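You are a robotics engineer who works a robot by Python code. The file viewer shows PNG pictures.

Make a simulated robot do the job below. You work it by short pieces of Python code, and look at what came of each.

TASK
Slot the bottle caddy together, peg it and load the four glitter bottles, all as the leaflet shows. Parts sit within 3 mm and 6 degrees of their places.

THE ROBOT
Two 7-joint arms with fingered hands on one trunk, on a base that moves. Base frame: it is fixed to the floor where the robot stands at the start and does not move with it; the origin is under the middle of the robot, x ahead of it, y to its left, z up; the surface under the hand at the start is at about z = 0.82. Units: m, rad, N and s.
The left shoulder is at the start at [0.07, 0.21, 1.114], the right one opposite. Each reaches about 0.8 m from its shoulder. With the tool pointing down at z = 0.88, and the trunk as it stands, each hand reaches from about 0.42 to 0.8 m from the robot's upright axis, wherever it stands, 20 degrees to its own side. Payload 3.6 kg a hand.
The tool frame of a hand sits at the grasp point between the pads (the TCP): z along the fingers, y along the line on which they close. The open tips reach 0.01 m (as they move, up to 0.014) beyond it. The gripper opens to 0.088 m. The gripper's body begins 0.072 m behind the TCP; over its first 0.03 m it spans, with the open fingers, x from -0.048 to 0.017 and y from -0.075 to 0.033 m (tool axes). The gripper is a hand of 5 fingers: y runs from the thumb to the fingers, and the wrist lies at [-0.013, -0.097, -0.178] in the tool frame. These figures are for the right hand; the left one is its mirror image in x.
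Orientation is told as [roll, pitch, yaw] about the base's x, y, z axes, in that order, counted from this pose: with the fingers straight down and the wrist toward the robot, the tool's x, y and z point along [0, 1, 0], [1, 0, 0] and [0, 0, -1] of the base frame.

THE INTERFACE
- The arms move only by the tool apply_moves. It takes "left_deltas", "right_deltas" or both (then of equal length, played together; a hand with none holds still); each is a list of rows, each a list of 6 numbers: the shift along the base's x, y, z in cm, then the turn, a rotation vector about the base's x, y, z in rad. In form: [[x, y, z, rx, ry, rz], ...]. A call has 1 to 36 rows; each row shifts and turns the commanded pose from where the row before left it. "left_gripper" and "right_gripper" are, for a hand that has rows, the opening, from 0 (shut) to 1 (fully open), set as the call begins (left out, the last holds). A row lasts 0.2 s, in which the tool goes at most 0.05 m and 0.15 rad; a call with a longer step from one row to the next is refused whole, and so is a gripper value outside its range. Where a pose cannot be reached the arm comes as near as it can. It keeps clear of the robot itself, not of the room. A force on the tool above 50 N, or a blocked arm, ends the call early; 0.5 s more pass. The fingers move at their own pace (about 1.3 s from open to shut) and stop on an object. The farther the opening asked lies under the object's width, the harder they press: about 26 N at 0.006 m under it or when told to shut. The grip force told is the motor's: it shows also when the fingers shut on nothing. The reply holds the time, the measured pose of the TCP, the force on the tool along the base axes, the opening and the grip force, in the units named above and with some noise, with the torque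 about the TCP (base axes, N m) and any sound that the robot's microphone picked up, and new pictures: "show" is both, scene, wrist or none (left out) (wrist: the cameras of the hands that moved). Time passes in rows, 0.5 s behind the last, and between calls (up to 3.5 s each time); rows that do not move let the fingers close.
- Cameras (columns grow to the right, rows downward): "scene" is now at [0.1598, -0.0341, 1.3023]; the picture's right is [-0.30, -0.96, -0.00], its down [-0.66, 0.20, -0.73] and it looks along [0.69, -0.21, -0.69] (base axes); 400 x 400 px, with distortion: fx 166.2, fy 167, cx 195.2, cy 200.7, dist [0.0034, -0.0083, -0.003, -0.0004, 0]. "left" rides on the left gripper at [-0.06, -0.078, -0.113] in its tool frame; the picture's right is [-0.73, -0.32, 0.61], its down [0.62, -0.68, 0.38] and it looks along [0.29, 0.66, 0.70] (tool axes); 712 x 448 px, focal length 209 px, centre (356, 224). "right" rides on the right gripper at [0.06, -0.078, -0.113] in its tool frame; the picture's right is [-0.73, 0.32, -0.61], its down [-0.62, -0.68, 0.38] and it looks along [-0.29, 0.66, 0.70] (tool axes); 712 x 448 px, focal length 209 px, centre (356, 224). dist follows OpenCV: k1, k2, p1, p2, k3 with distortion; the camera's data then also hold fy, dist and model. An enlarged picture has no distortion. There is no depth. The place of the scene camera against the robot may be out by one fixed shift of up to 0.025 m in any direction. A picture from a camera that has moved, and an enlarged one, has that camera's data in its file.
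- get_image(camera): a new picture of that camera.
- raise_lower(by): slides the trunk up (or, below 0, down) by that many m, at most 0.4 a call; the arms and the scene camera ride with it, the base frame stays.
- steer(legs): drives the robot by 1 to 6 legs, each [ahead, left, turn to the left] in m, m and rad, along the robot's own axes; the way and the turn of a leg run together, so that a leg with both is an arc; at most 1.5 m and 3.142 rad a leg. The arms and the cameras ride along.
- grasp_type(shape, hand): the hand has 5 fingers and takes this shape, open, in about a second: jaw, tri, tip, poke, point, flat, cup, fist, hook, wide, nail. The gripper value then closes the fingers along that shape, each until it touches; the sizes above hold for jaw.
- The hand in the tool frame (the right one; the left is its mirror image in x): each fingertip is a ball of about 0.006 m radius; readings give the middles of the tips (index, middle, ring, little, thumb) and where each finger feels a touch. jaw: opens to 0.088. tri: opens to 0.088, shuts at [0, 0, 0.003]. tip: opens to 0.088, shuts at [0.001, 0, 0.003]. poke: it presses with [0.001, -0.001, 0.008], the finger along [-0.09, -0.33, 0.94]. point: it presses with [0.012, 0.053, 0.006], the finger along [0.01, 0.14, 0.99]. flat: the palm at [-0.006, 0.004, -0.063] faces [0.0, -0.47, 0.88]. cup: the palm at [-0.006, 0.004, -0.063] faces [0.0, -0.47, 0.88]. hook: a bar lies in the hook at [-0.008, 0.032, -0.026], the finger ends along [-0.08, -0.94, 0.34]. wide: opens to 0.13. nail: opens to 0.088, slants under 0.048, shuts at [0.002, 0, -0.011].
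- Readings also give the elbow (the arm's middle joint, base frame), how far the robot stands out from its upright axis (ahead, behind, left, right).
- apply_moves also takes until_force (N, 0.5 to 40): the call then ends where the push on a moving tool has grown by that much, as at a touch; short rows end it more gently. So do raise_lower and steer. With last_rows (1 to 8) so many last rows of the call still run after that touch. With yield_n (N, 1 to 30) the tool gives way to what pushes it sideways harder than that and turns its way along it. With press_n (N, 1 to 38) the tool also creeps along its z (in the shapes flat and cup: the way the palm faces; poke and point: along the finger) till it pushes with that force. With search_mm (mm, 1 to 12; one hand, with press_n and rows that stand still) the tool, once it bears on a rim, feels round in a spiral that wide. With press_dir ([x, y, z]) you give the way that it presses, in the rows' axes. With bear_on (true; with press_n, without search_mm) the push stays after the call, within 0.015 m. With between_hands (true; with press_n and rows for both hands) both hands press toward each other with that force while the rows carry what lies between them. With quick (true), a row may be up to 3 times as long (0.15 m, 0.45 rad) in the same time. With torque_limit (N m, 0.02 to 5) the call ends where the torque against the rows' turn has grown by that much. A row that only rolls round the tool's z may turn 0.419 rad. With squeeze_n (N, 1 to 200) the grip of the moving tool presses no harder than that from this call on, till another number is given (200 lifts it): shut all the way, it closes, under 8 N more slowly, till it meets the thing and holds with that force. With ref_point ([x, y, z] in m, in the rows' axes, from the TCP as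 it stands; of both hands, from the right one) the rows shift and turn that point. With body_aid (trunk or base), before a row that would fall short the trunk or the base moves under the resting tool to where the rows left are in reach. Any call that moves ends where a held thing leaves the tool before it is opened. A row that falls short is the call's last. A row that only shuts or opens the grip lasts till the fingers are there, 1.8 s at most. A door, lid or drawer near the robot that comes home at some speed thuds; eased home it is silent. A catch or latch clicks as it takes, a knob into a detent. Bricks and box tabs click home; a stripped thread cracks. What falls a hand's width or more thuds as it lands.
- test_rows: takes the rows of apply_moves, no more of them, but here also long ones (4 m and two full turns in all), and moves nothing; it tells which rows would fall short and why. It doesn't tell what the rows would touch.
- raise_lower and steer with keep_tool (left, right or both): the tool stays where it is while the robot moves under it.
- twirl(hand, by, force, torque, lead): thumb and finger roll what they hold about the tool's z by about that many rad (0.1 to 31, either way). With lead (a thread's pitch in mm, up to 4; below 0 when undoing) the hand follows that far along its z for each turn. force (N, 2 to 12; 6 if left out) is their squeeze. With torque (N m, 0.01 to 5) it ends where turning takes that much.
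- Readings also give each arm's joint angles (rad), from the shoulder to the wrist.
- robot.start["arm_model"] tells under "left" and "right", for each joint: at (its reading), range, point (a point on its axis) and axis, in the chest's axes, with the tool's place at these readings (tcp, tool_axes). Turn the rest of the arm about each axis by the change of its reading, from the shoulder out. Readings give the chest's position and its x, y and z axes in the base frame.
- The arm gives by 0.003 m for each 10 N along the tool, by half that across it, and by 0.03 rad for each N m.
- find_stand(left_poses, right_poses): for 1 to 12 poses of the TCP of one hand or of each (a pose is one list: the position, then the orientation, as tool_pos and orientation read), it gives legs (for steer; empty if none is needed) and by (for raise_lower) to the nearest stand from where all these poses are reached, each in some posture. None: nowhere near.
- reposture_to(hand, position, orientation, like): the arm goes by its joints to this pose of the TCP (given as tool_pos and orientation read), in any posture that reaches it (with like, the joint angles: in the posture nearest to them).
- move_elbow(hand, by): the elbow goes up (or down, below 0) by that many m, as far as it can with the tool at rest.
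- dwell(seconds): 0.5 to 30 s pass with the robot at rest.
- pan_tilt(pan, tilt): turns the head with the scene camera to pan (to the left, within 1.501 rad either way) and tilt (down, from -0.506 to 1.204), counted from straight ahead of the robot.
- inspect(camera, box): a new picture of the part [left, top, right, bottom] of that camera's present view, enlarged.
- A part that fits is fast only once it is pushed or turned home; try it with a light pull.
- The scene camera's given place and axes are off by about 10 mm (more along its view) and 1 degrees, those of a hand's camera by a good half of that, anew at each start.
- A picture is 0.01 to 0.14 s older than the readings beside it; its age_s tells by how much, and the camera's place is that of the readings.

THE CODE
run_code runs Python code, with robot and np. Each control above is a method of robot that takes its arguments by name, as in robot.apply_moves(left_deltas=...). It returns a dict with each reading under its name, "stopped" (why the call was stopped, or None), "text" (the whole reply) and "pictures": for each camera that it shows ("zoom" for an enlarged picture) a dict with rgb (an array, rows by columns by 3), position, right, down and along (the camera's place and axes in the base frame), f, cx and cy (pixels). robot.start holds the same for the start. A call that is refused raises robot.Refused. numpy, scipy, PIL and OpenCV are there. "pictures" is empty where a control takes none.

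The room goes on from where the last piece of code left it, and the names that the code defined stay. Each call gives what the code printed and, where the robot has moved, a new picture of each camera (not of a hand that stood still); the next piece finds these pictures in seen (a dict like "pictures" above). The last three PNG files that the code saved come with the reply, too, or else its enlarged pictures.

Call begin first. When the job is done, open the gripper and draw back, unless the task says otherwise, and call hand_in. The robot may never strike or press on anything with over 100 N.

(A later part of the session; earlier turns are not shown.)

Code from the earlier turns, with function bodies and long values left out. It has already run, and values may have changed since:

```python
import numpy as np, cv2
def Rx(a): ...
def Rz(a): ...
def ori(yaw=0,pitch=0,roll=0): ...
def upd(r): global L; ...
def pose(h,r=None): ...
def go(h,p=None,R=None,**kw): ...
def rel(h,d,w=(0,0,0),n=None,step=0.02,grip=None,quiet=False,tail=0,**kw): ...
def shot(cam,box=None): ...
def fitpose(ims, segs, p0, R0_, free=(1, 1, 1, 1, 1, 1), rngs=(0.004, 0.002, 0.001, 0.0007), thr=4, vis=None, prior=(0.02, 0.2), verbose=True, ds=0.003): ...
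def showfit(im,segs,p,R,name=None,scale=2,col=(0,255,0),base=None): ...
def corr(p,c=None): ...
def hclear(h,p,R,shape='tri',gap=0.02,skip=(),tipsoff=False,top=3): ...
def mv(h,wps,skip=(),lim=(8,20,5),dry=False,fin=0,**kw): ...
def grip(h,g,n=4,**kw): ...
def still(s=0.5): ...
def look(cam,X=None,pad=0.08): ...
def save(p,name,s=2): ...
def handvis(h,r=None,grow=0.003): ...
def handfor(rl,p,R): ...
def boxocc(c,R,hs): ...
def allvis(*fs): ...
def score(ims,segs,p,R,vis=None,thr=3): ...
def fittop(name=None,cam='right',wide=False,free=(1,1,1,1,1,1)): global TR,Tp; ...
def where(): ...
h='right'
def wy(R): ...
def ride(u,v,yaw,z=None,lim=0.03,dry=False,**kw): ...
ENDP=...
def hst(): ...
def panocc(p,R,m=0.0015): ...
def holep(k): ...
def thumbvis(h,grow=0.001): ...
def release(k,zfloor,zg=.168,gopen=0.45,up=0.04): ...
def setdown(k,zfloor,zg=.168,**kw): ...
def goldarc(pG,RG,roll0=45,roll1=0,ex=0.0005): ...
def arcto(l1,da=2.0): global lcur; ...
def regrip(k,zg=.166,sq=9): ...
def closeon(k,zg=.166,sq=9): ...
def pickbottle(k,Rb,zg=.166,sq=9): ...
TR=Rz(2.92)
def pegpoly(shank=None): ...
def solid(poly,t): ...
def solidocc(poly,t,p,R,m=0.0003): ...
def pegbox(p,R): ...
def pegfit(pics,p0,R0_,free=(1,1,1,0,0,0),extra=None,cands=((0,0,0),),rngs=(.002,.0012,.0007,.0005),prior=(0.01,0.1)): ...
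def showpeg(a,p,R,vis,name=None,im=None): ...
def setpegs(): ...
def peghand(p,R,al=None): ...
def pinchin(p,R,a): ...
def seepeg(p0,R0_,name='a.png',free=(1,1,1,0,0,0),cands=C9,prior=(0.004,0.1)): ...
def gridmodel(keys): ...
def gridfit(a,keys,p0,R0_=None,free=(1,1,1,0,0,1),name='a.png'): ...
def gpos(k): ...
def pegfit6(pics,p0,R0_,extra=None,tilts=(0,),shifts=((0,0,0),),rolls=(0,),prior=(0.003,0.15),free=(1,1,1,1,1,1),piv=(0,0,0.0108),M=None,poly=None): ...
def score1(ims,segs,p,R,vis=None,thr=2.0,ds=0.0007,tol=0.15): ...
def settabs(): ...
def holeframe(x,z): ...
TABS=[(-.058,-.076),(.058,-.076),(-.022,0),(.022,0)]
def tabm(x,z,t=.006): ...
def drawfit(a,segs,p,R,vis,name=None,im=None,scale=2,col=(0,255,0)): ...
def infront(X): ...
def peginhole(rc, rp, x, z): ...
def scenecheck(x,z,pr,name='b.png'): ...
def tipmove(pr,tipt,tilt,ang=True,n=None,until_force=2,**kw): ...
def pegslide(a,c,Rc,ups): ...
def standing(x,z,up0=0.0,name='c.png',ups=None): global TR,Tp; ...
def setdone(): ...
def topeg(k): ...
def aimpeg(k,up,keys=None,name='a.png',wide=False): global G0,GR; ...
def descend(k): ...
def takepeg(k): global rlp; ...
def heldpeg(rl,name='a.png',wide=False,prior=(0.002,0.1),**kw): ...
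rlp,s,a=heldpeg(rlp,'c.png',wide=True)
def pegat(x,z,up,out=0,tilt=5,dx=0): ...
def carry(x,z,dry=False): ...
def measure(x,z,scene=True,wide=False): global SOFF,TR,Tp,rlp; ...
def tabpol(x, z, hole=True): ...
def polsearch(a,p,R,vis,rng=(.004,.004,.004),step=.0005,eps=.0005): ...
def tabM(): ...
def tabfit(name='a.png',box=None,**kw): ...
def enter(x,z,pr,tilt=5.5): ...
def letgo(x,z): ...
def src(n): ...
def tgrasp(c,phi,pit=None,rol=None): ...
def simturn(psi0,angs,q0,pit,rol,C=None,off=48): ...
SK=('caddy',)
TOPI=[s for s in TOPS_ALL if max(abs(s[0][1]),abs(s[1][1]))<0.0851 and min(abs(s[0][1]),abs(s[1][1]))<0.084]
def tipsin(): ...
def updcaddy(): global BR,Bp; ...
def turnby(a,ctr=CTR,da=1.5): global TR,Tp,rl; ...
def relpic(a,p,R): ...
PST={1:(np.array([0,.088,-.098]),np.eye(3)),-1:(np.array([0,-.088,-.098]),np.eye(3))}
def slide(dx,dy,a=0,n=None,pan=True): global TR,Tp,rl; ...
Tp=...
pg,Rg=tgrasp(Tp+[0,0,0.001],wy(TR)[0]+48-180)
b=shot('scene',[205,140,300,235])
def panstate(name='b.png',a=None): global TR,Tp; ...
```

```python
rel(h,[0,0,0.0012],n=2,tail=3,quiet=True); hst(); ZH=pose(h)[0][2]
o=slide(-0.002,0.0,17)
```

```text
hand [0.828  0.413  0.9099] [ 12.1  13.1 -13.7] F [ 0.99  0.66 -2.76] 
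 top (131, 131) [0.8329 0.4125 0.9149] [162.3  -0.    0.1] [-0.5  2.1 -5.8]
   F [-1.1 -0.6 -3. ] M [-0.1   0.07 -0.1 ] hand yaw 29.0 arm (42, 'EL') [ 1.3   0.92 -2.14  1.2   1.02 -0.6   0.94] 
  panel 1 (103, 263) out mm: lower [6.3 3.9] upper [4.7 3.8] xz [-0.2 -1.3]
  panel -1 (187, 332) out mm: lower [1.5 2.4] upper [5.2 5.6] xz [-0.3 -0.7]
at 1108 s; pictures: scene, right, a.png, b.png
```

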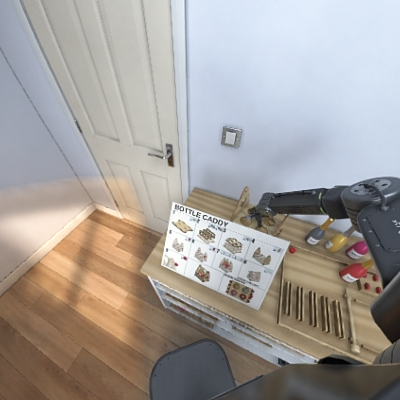

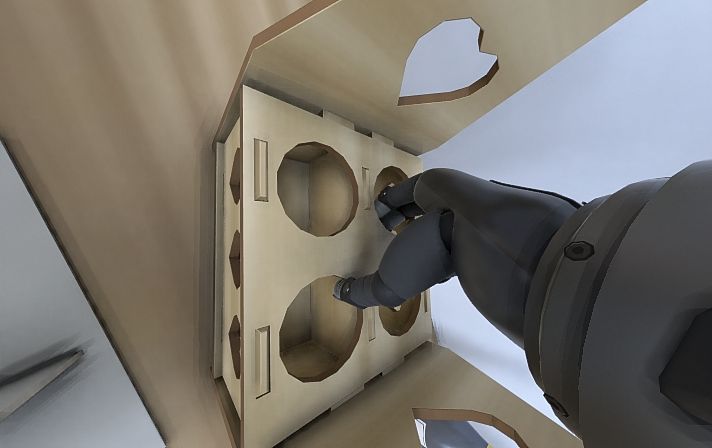

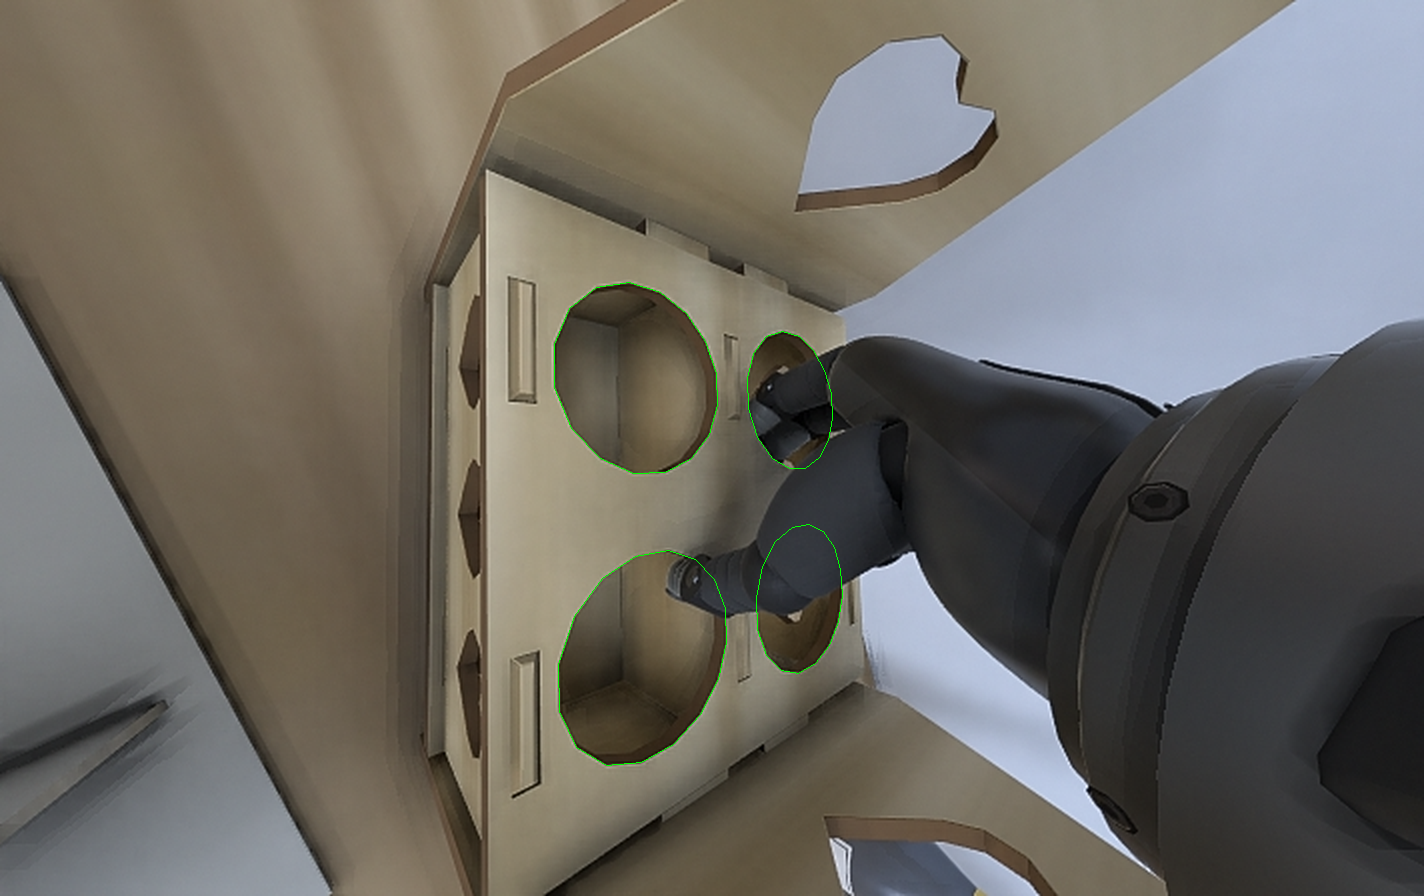

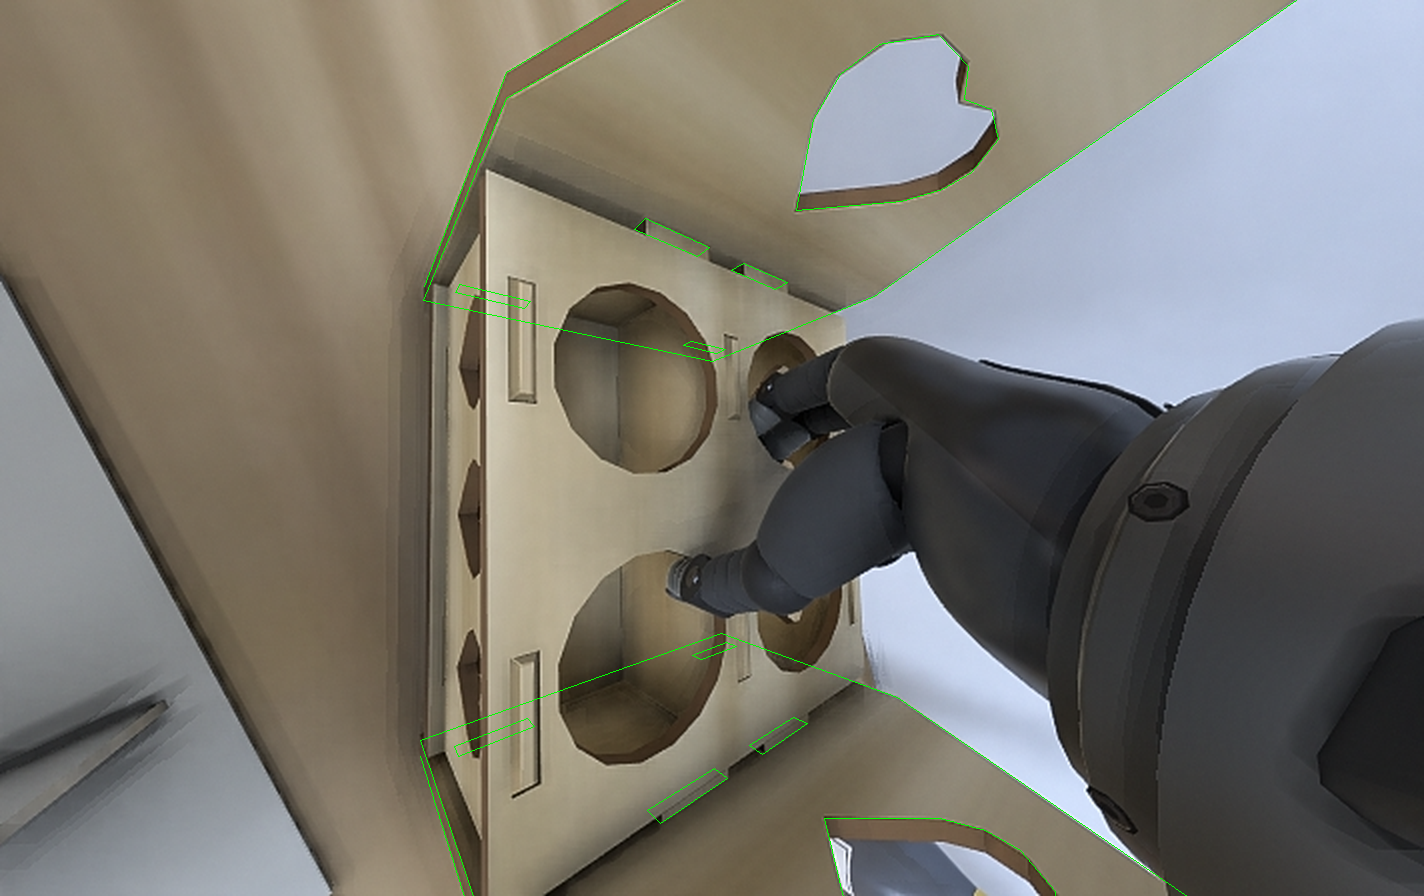

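```python
o=slide(-0.002,0.007,19)
rel(h,[0,0,-0.0015],n=2,tail=3,quiet=True); hst(); o=panstate()
```

```text
top (134, 135) [0.8317 0.4065 0.916 ] [-178.3    0.1    0.2] [-0.5  2.2 -5.7]
   F [-0.4  1.1 -3.6] M [-0.06  0.03 -0.08] hand yaw 48.1 arm (40, 'EL') [ 1.29  0.99 -2.14  1.22  1.09 -0.43  0.53] 
  panel 1 (89, 265) out mm: lower [5.5 4.5] upper [4.6 4.3] xz [-0.1 -1.2]
  panel -1 (162, 332) out mm: lower [1.5 2.3] upper [5.2 5.5] xz [-0.3 -0.5]
  hand [0.8316 0.4029 0.9104] [ 48.   12.9 -13.5] F [-0.52 -0.14 -0.76] 
  panel 1 (79, 259) out mm: lower [5.6 4.7] upper [4.6 4.3] xz [ 0.  -1.1]
  panel -1 (158, 332) out mm: lower [1.4 2.2] upper [5.2 5.4] xz [-0.3 -0.5]
at 1112 s; pictures: scene, right, a.png, b.png
```

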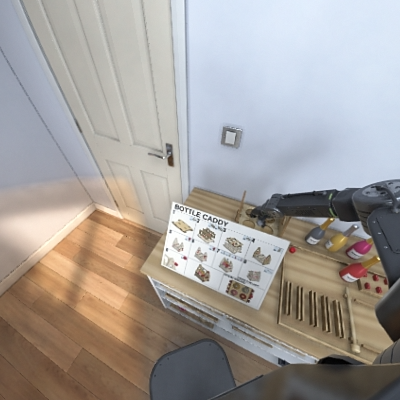

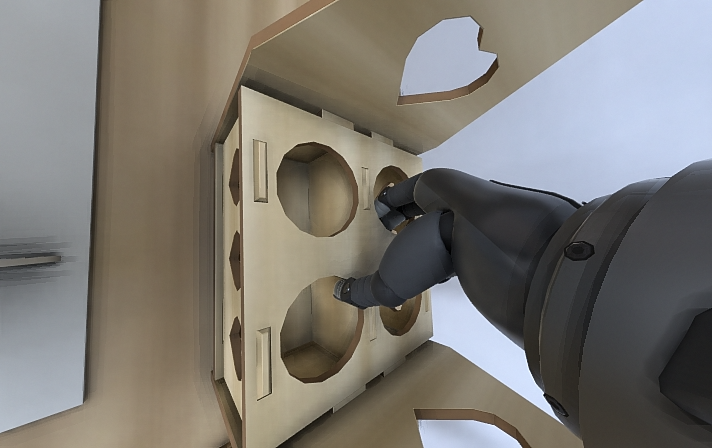

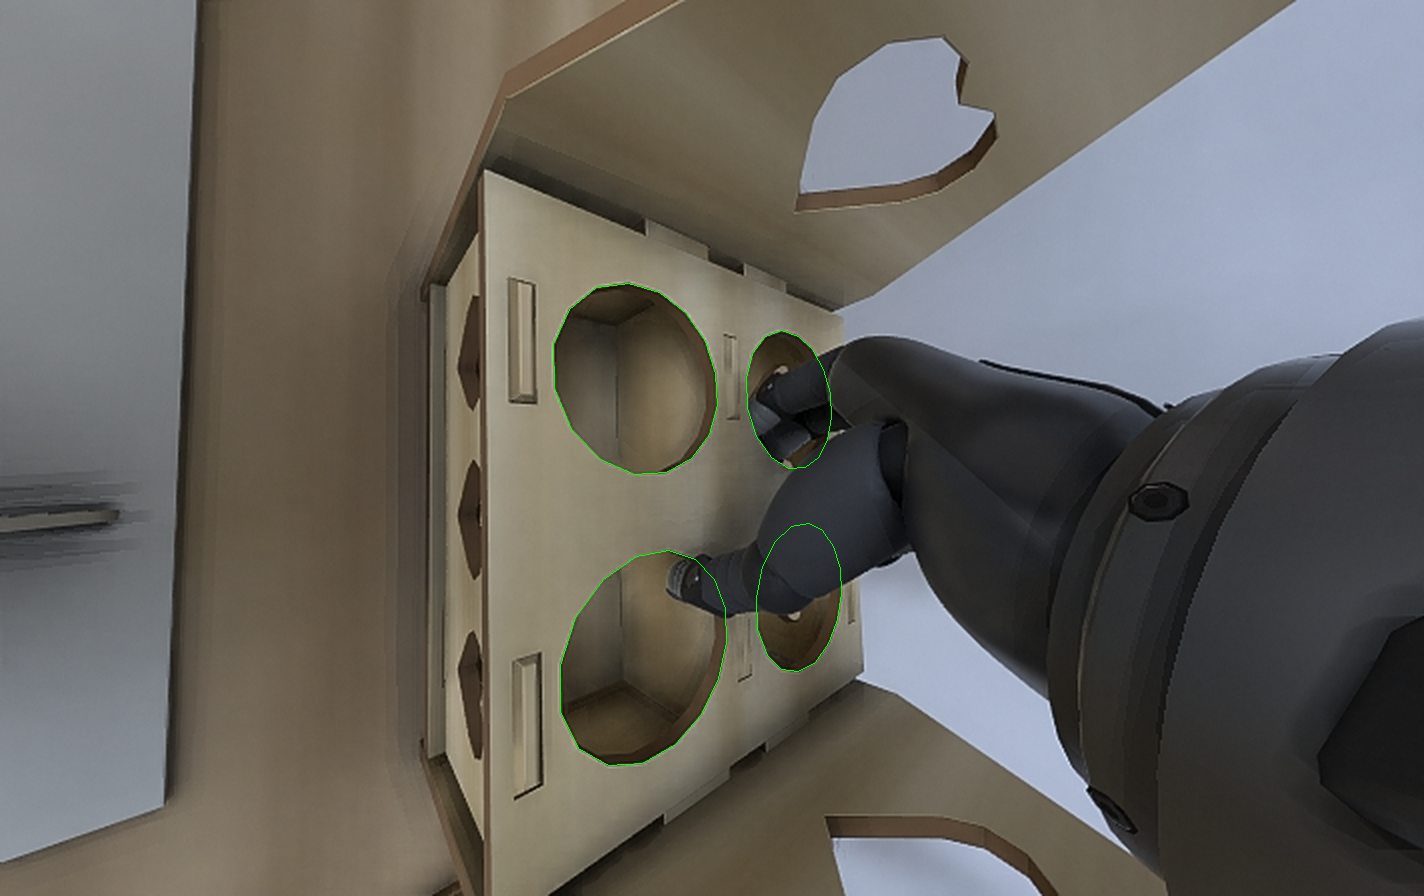

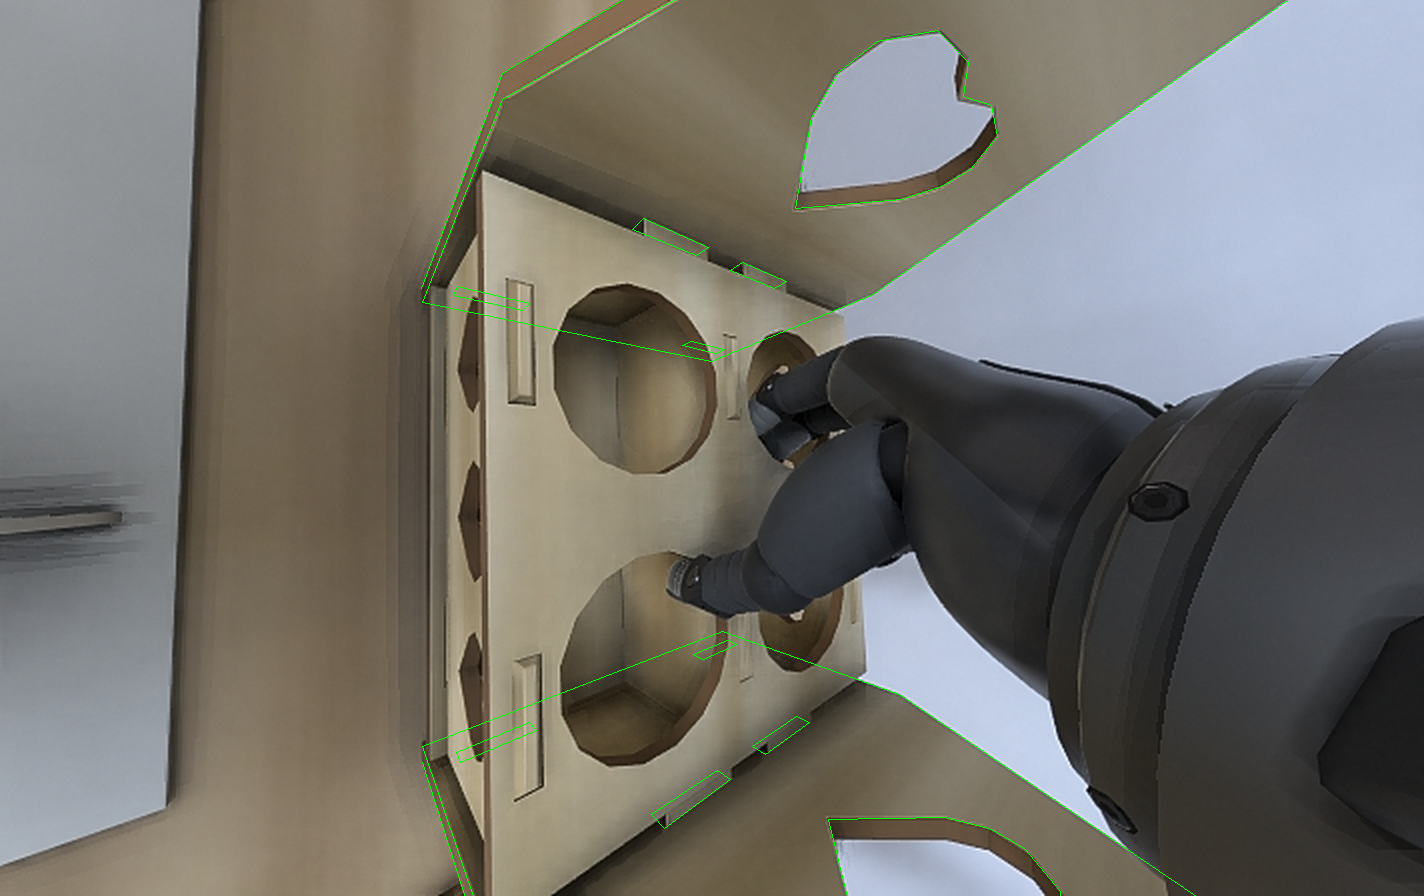

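```python
grip(h,0.72,n=5,quiet=True); rl,s=fittop(); updcaddy()
p0,R0_=pose(h); mv(h,[(p0+[0,0,0.05],None),(p0+[0,0,0.19],None)],step=0.015,skip=SK,until_force=3); still(0.5)
TR=TR@Rz(180); PST={s:(Rz(180)@PST[-s][0],Rz(180)@PST[-s][1]@Rz(180)) for s in(1,-1)}; DONE=[]
o=panstate(); updcaddy(); settabs(); print(Tp,wy(TR))
for x,z in TABS[:2]:
    ph,Rh=handfor(rlp,*pegat(x,z,-0.01,0,6)); print(hclear(h,ph,Rh,'tip',0.02,tipsoff=True,skip=('ER','caddy','tab0R','tab1R','tab2R','tab3R')))
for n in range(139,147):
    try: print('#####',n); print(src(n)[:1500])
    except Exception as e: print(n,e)
```

```text
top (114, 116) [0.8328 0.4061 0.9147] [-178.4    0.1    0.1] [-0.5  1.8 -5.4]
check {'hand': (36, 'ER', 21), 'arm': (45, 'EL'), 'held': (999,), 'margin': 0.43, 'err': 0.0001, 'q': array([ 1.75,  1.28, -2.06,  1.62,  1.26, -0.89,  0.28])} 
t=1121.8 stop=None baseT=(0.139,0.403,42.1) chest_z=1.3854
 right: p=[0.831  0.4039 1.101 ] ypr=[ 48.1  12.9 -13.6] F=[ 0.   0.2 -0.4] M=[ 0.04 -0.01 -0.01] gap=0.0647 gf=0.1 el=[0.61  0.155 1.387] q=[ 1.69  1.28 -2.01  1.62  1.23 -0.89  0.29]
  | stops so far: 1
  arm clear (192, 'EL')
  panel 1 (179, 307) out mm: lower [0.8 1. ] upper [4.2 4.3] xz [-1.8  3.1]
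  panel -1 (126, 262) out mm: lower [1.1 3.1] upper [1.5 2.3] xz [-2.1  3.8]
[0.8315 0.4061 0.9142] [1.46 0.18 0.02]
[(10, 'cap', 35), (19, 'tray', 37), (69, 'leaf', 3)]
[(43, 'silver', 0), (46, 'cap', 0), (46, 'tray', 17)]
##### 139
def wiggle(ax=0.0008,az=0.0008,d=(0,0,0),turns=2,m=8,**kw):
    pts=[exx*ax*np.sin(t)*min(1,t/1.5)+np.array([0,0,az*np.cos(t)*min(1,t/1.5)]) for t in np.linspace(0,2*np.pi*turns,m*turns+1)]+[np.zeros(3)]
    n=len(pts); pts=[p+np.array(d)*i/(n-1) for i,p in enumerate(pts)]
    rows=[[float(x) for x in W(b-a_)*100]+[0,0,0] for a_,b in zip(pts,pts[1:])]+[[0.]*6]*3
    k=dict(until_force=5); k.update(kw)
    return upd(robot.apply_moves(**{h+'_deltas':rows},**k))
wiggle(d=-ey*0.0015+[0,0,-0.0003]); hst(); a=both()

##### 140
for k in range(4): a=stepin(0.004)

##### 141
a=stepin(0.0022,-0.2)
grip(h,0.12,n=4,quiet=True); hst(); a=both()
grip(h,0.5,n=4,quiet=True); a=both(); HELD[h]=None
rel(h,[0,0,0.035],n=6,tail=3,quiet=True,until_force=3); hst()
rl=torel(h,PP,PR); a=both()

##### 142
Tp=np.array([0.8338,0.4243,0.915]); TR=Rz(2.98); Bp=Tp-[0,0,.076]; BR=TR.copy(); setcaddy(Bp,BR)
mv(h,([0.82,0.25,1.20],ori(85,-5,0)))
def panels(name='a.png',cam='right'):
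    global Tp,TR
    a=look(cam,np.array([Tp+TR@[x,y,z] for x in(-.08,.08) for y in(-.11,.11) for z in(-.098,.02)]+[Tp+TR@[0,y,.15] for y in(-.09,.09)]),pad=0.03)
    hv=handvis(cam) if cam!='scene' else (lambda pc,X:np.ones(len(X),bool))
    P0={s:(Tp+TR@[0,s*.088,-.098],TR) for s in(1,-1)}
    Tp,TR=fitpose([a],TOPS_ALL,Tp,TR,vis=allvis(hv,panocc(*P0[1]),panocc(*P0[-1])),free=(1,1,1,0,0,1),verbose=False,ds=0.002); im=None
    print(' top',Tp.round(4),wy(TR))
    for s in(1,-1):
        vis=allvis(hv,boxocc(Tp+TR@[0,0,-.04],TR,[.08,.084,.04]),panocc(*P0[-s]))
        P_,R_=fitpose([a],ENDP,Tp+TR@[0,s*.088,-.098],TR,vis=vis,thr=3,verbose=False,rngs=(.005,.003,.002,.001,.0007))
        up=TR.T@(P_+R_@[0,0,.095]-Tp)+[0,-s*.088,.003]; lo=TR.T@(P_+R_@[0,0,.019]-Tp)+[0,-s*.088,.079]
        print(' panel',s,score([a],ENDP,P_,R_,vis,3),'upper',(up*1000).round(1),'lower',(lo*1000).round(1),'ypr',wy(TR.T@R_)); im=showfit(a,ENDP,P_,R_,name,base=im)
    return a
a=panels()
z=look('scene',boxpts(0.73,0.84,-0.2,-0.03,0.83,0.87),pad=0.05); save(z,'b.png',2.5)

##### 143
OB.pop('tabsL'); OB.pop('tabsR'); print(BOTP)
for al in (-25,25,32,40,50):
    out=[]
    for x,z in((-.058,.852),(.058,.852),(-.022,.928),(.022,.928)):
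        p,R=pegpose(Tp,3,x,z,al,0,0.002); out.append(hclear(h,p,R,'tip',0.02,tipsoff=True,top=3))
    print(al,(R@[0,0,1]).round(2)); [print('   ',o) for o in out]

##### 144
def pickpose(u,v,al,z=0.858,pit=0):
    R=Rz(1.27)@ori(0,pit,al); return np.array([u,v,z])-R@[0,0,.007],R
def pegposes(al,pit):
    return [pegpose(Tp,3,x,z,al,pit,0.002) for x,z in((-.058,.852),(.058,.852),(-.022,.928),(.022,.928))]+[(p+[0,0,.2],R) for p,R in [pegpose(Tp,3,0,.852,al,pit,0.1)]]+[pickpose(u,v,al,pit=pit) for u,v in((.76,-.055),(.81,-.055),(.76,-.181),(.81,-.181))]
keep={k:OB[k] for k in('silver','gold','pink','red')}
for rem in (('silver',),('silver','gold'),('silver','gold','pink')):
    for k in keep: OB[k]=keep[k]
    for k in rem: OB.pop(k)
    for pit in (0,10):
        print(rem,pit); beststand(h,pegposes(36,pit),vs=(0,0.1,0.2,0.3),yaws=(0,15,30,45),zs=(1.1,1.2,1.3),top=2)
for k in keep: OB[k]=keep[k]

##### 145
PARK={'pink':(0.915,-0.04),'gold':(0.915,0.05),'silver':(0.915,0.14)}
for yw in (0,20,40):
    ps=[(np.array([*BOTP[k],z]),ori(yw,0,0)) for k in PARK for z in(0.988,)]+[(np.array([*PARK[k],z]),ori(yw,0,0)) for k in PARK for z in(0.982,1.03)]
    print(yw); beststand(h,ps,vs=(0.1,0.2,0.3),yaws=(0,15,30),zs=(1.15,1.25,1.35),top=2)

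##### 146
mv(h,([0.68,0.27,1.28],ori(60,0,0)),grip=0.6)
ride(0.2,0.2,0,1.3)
at 1122 s; pictures: scene, right, b.png
```

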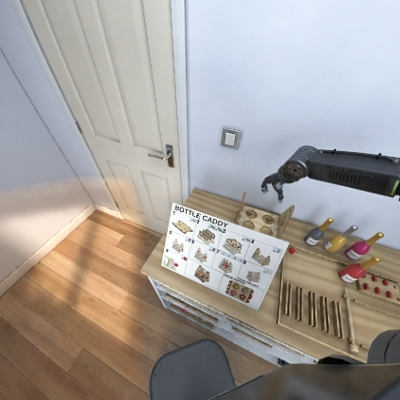

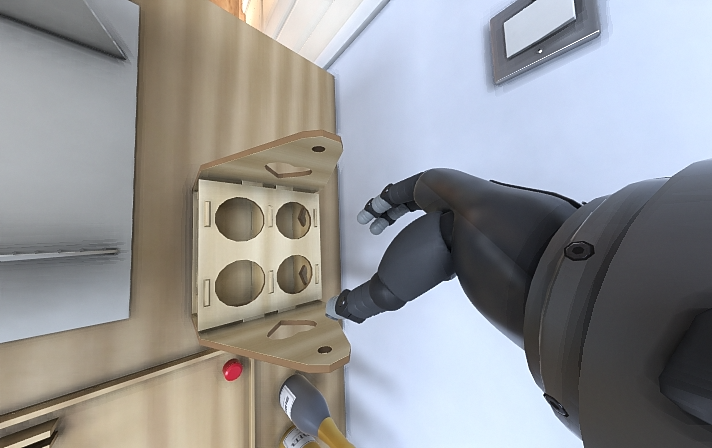

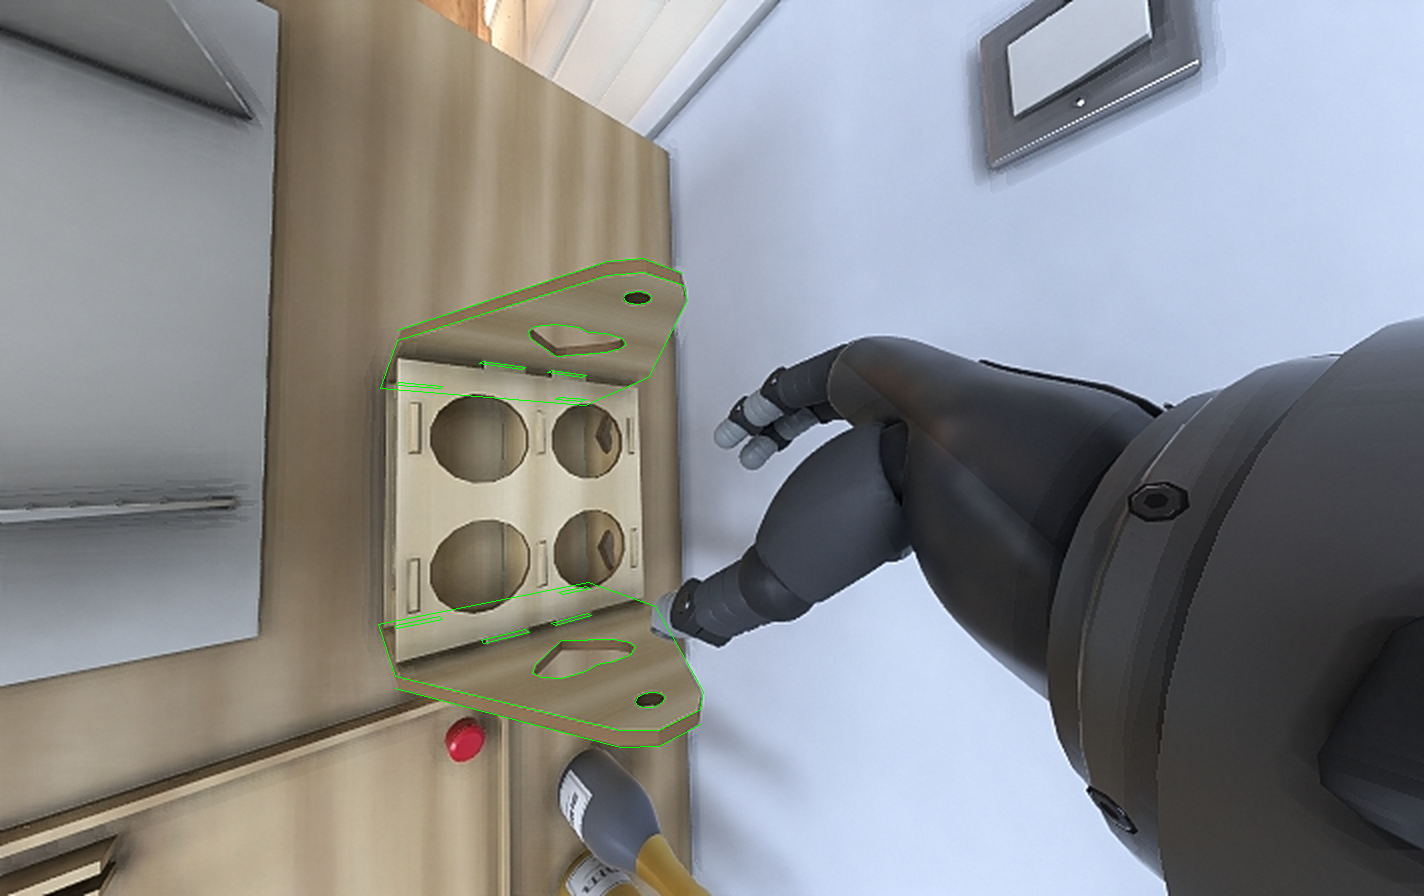

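```python
mv(h,[(np.array([0.80,0.36,1.17]),ori(50,10,-5)),(np.array([0.68,0.30,1.27]),ori(55,0,0))])
upd(robot.grasp_type(shape='tip',hand=h)); grip(h,0.7,n=2,quiet=True)
u0,v0,y0=where(); r=upd(robot.steer(legs=[[0,0,float(np.radians(-y0))]])) if False else None
ride(0.14,0.25,0,1.38,dry=True)
ride(0.14,0.25,0,1.38); ride(0.171,0.25,0,1.38); print(where())
```

```text
check {'hand': (59, 'EL', 22), 'arm': (200, 'ER'), 'held': (999,), 'margin': 0.1, 'err': 0.0002, 'q': array([ 2.02,  2.03, -1.63,  2.23,  1.64, -1.32, -0.01])} 
t=1124.7 stop=None baseT=(0.139,0.403,42.1) chest_z=1.3788
 right: p=[0.6795 0.2998 1.2683] ypr=[55.1  0.4 -0.5] F=[-0.1  0.8 -0.4] M=[-0.03 -0.01  0.01] gap=0.0647 gf=0.1 el=[0.449 0.004 1.357] q=[ 1.8   2.02 -1.47  2.22  1.68 -1.23 -0.02]
  | stops so far: 1
  arm clear (336, 'leaf')
ride ((0.12, 'leaf'), ('z', 't', 'r'))
ride ((0.12, 'leaf'), ('z', 't', 'r'))
t=1131.7 stop=None baseT=(0.145,0.245,-0.7) chest_z=1.3794
 right: p=[ 0.4701 -0.1936  1.2693] ypr=[12.4  0.  -0.2] F=[0.2 0.1 0.4] M=[ 0.02  0.01 -0.01] gap=0.0632 gf=0.1 el=[ 0.099 -0.253  1.361] q=[ 1.8   2.02 -1.47  2.22  1.69 -1.22 -0.02]
  | stops so far: 1
ride ((0.12, 'wall'), ('z', 't', 'r'))
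t=1133.5 stop=None baseT=(0.165,0.253,-0.6) chest_z=1.3799
 right: p=[ 0.4938 -0.1886  1.2694] ypr=[12.4  0.  -0.3] F=[-0.3  1.1 -0.2] M=[0.   0.   0.04] gap=0.0632 gf=0.1 el=[ 0.126 -0.246  1.358] q=[ 1.8   2.03 -1.47  2.22  1.69 -1.23 -0.02]
  | stops so far: 1
(np.float64(0.16462635130928732), np.float64(0.25279915833441996), np.float64(-0.5729577951308238))
at 1133 s; pictures: scene, right, left
```

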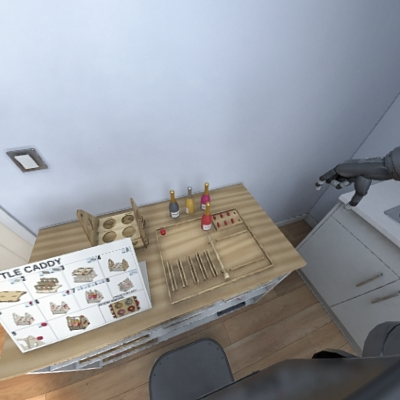

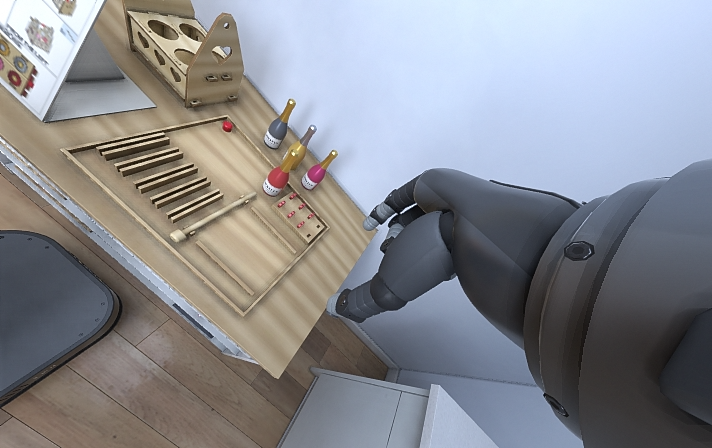

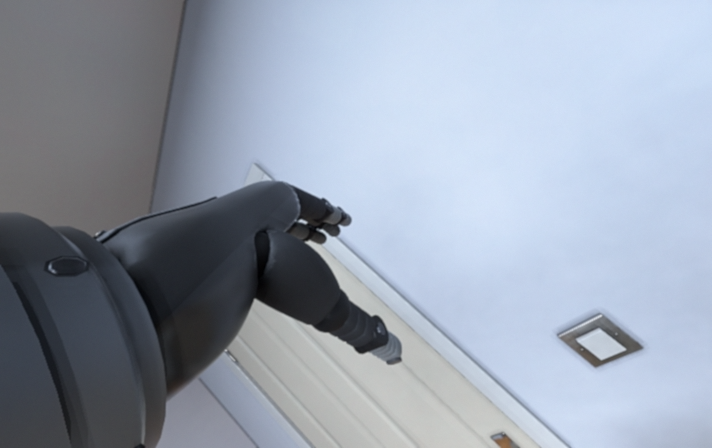

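```python
Rp=TR@ori(0,0,42)
mv(h,[(np.array([0.60,-0.05,1.30]),ori(5,0,25)),(np.array([0.67,0.12,1.33]),Rp)])
ride(*where(),1.09)
def pushpose(out,zh=-0.045,dx=0.0): # both tips 'out' away from the seated panel's outer face
    return Tp+TR@[dx,-.091-out-.006,zh]-Rp@[0.0015,0,0.0065],Rp
pp,_=pushpose(0.022); mv(h,[(pp+[-0.03,-0.05,0.06],Rp),(pp,Rp)],step=0.02); still(0.5)
rc,s,a,(p,R)=tabfit('a.png'); b=look('scene',np.array([Tp+TR@[x,y,z] for x in(-.07,.07) for y in(-.13,-.085) for z in(-.098,.0)]),pad=0.0); save(b,'b.png',3)
```

```text
check {'hand': (307, 'wall', 21), 'arm': (415, 'wall'), 'held': (999,), 'margin': 0.19, 'err': 0.0002, 'q': array([ 1.75,  1.13, -1.53,  2.07,  1.52, -0.8 ,  1.25])} 
t=1136.6 stop=None baseT=(0.165,0.253,-0.6) chest_z=1.3785
 right: p=[0.6735 0.1208 1.3306] ypr=[ 1.7  0.3 41.9] F=[ 0.5  0.4 -0.3] M=[0.01 0.01 0.  ] gap=0.0632 gf=0.2 el=[ 0.388 -0.224  1.4  ] q=[ 1.68  1.13 -1.45  2.08  1.51 -0.83  1.25]
  | stops so far: 1
  arm clear (413, 'wall')
ride ((0.09346238747098642, 'red'), ('z', 't', 'r'))
t=1141.0 stop=None baseT=(0.165,0.253,-0.6) chest_z=1.0934
 right: p=[0.6732 0.1218 1.0417] ypr=[ 1.5  0.1 42.2] F=[-0.6 -0.2 -0.9] M=[-0.02  0.01 -0.01] gap=0.0632 gf=0.1 el=[ 0.387 -0.229  1.115] q=[ 1.68  1.13 -1.45  2.08  1.51 -0.82  1.25]
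  | stops so far: 1
check {'hand': (22, 'ER', 23), 'arm': (76, 'red'), 'held': (999,), 'margin': 0.45, 'err': 0.0002, 'q': array([ 1.39,  0.37, -1.59,  1.22,  1.29, -0.51,  1.18])} 
t=1145.5 stop=None baseT=(0.165,0.253,-0.6) chest_z=1.0915
 right: p=[0.8336 0.2793 0.8718] ypr=[ 1.8  0.2 42.1] F=[ 0.3  0.3 -0.2] M=[-0.02  0.04  0.01] gap=0.0632 gf=0.0 el=[ 0.526 -0.049  1.04 ] q=[ 1.4   0.37 -1.59  1.22  1.31 -0.5   1.16]
  | stops so far: 1
  arm clear (79, 'red')
  tabs (210, 248) 0.39 [0.832  0.4096 0.9164] [ 1.4 -0.   0.4]
at 1146 s; pictures: scene, right, left, a.png, b.png
```

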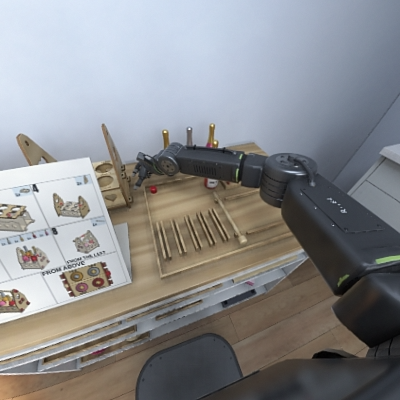

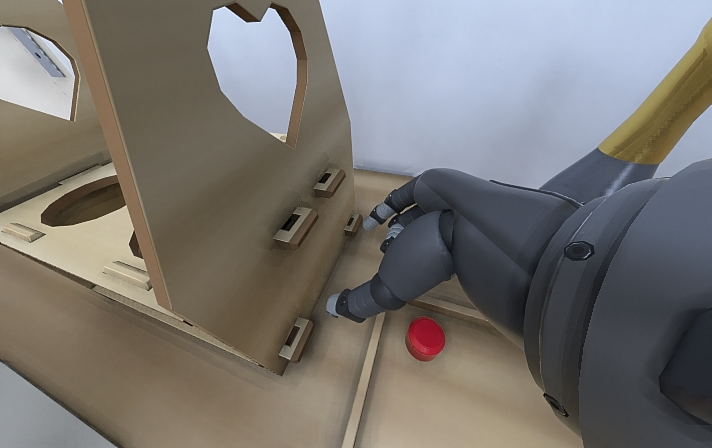

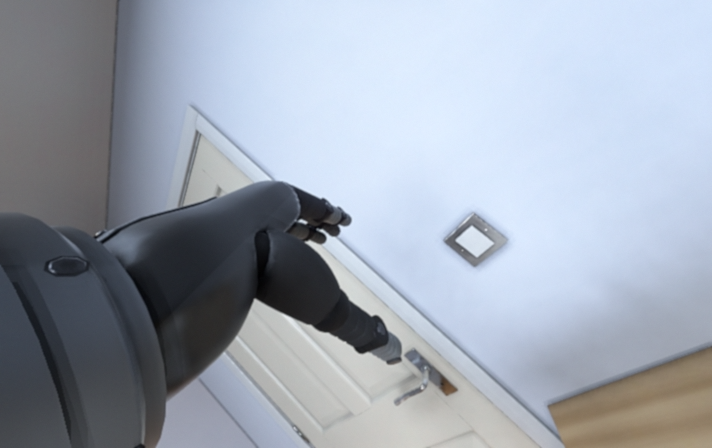

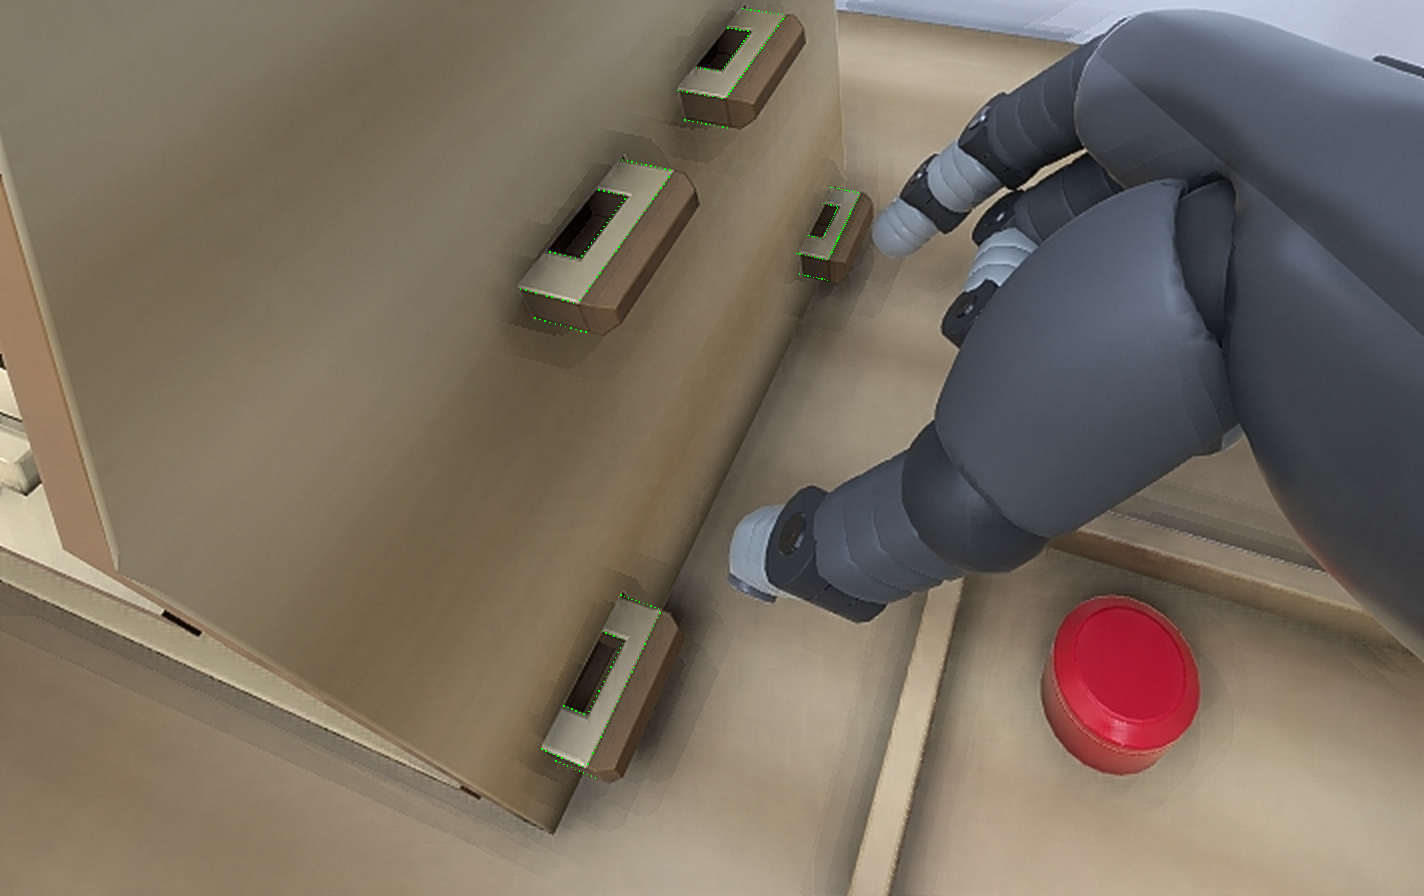

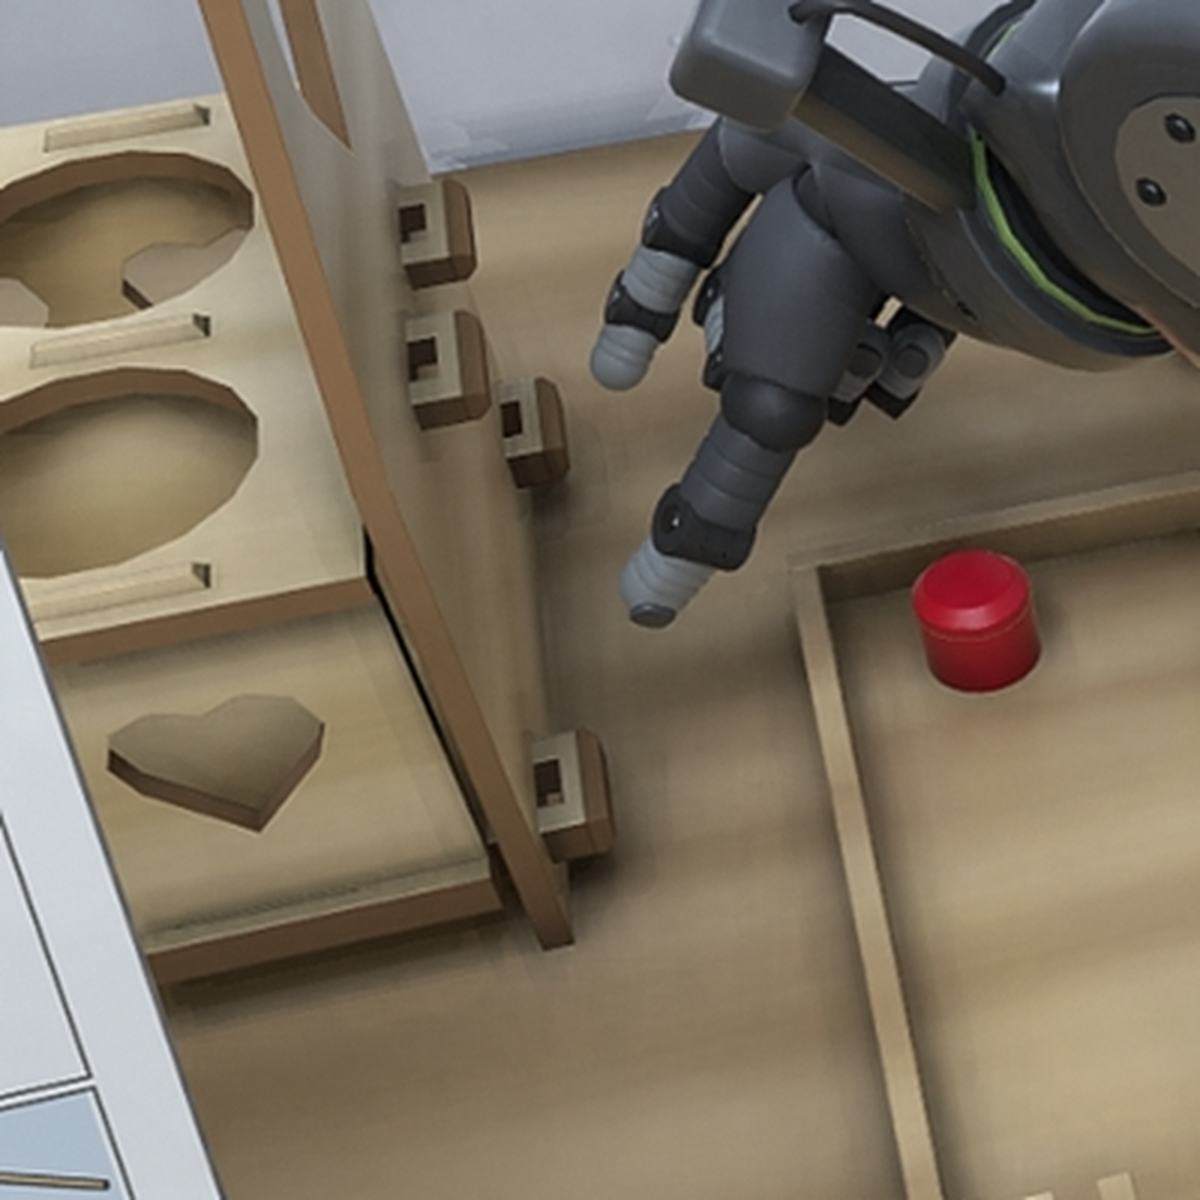

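```python
Tp,TR=p,Rz(wy(R)[0]); Rp=TR@ori(0,0,42)
pp,_=pushpose(0.008,-0.052); go(h,pp,Rp,step=0.008,until_force=2,quiet=True); hst()
rel(h,TR@[0,0.011,0],n=8,tail=3,until_force=6,quiet=True); hst()
rc,s,a,(p,R)=tabfit('a.png'); b=look('scene',np.array([Tp+TR@[x,y,z] for x in(-.07,.07) for y in(-.13,-.085) for z in(-.098,.0)]),pad=0.0); save(b,'b.png',3)
```

```text
hand [0.8358 0.3002 0.8688] [ 1.2  0.3 41.5] F [-0.23  0.99 -0.1 ] 
  hand [0.8349 0.3118 0.8697] [ 1.2  0.2 41.5] F [-0.01 -2.17 -0.15] 
  tabs (169, 221) 0.3 [0.8323 0.414  0.9164] [ 1.4  0.  -0.4]
at 1150 s; pictures: scene, right, a.png, b.png
```

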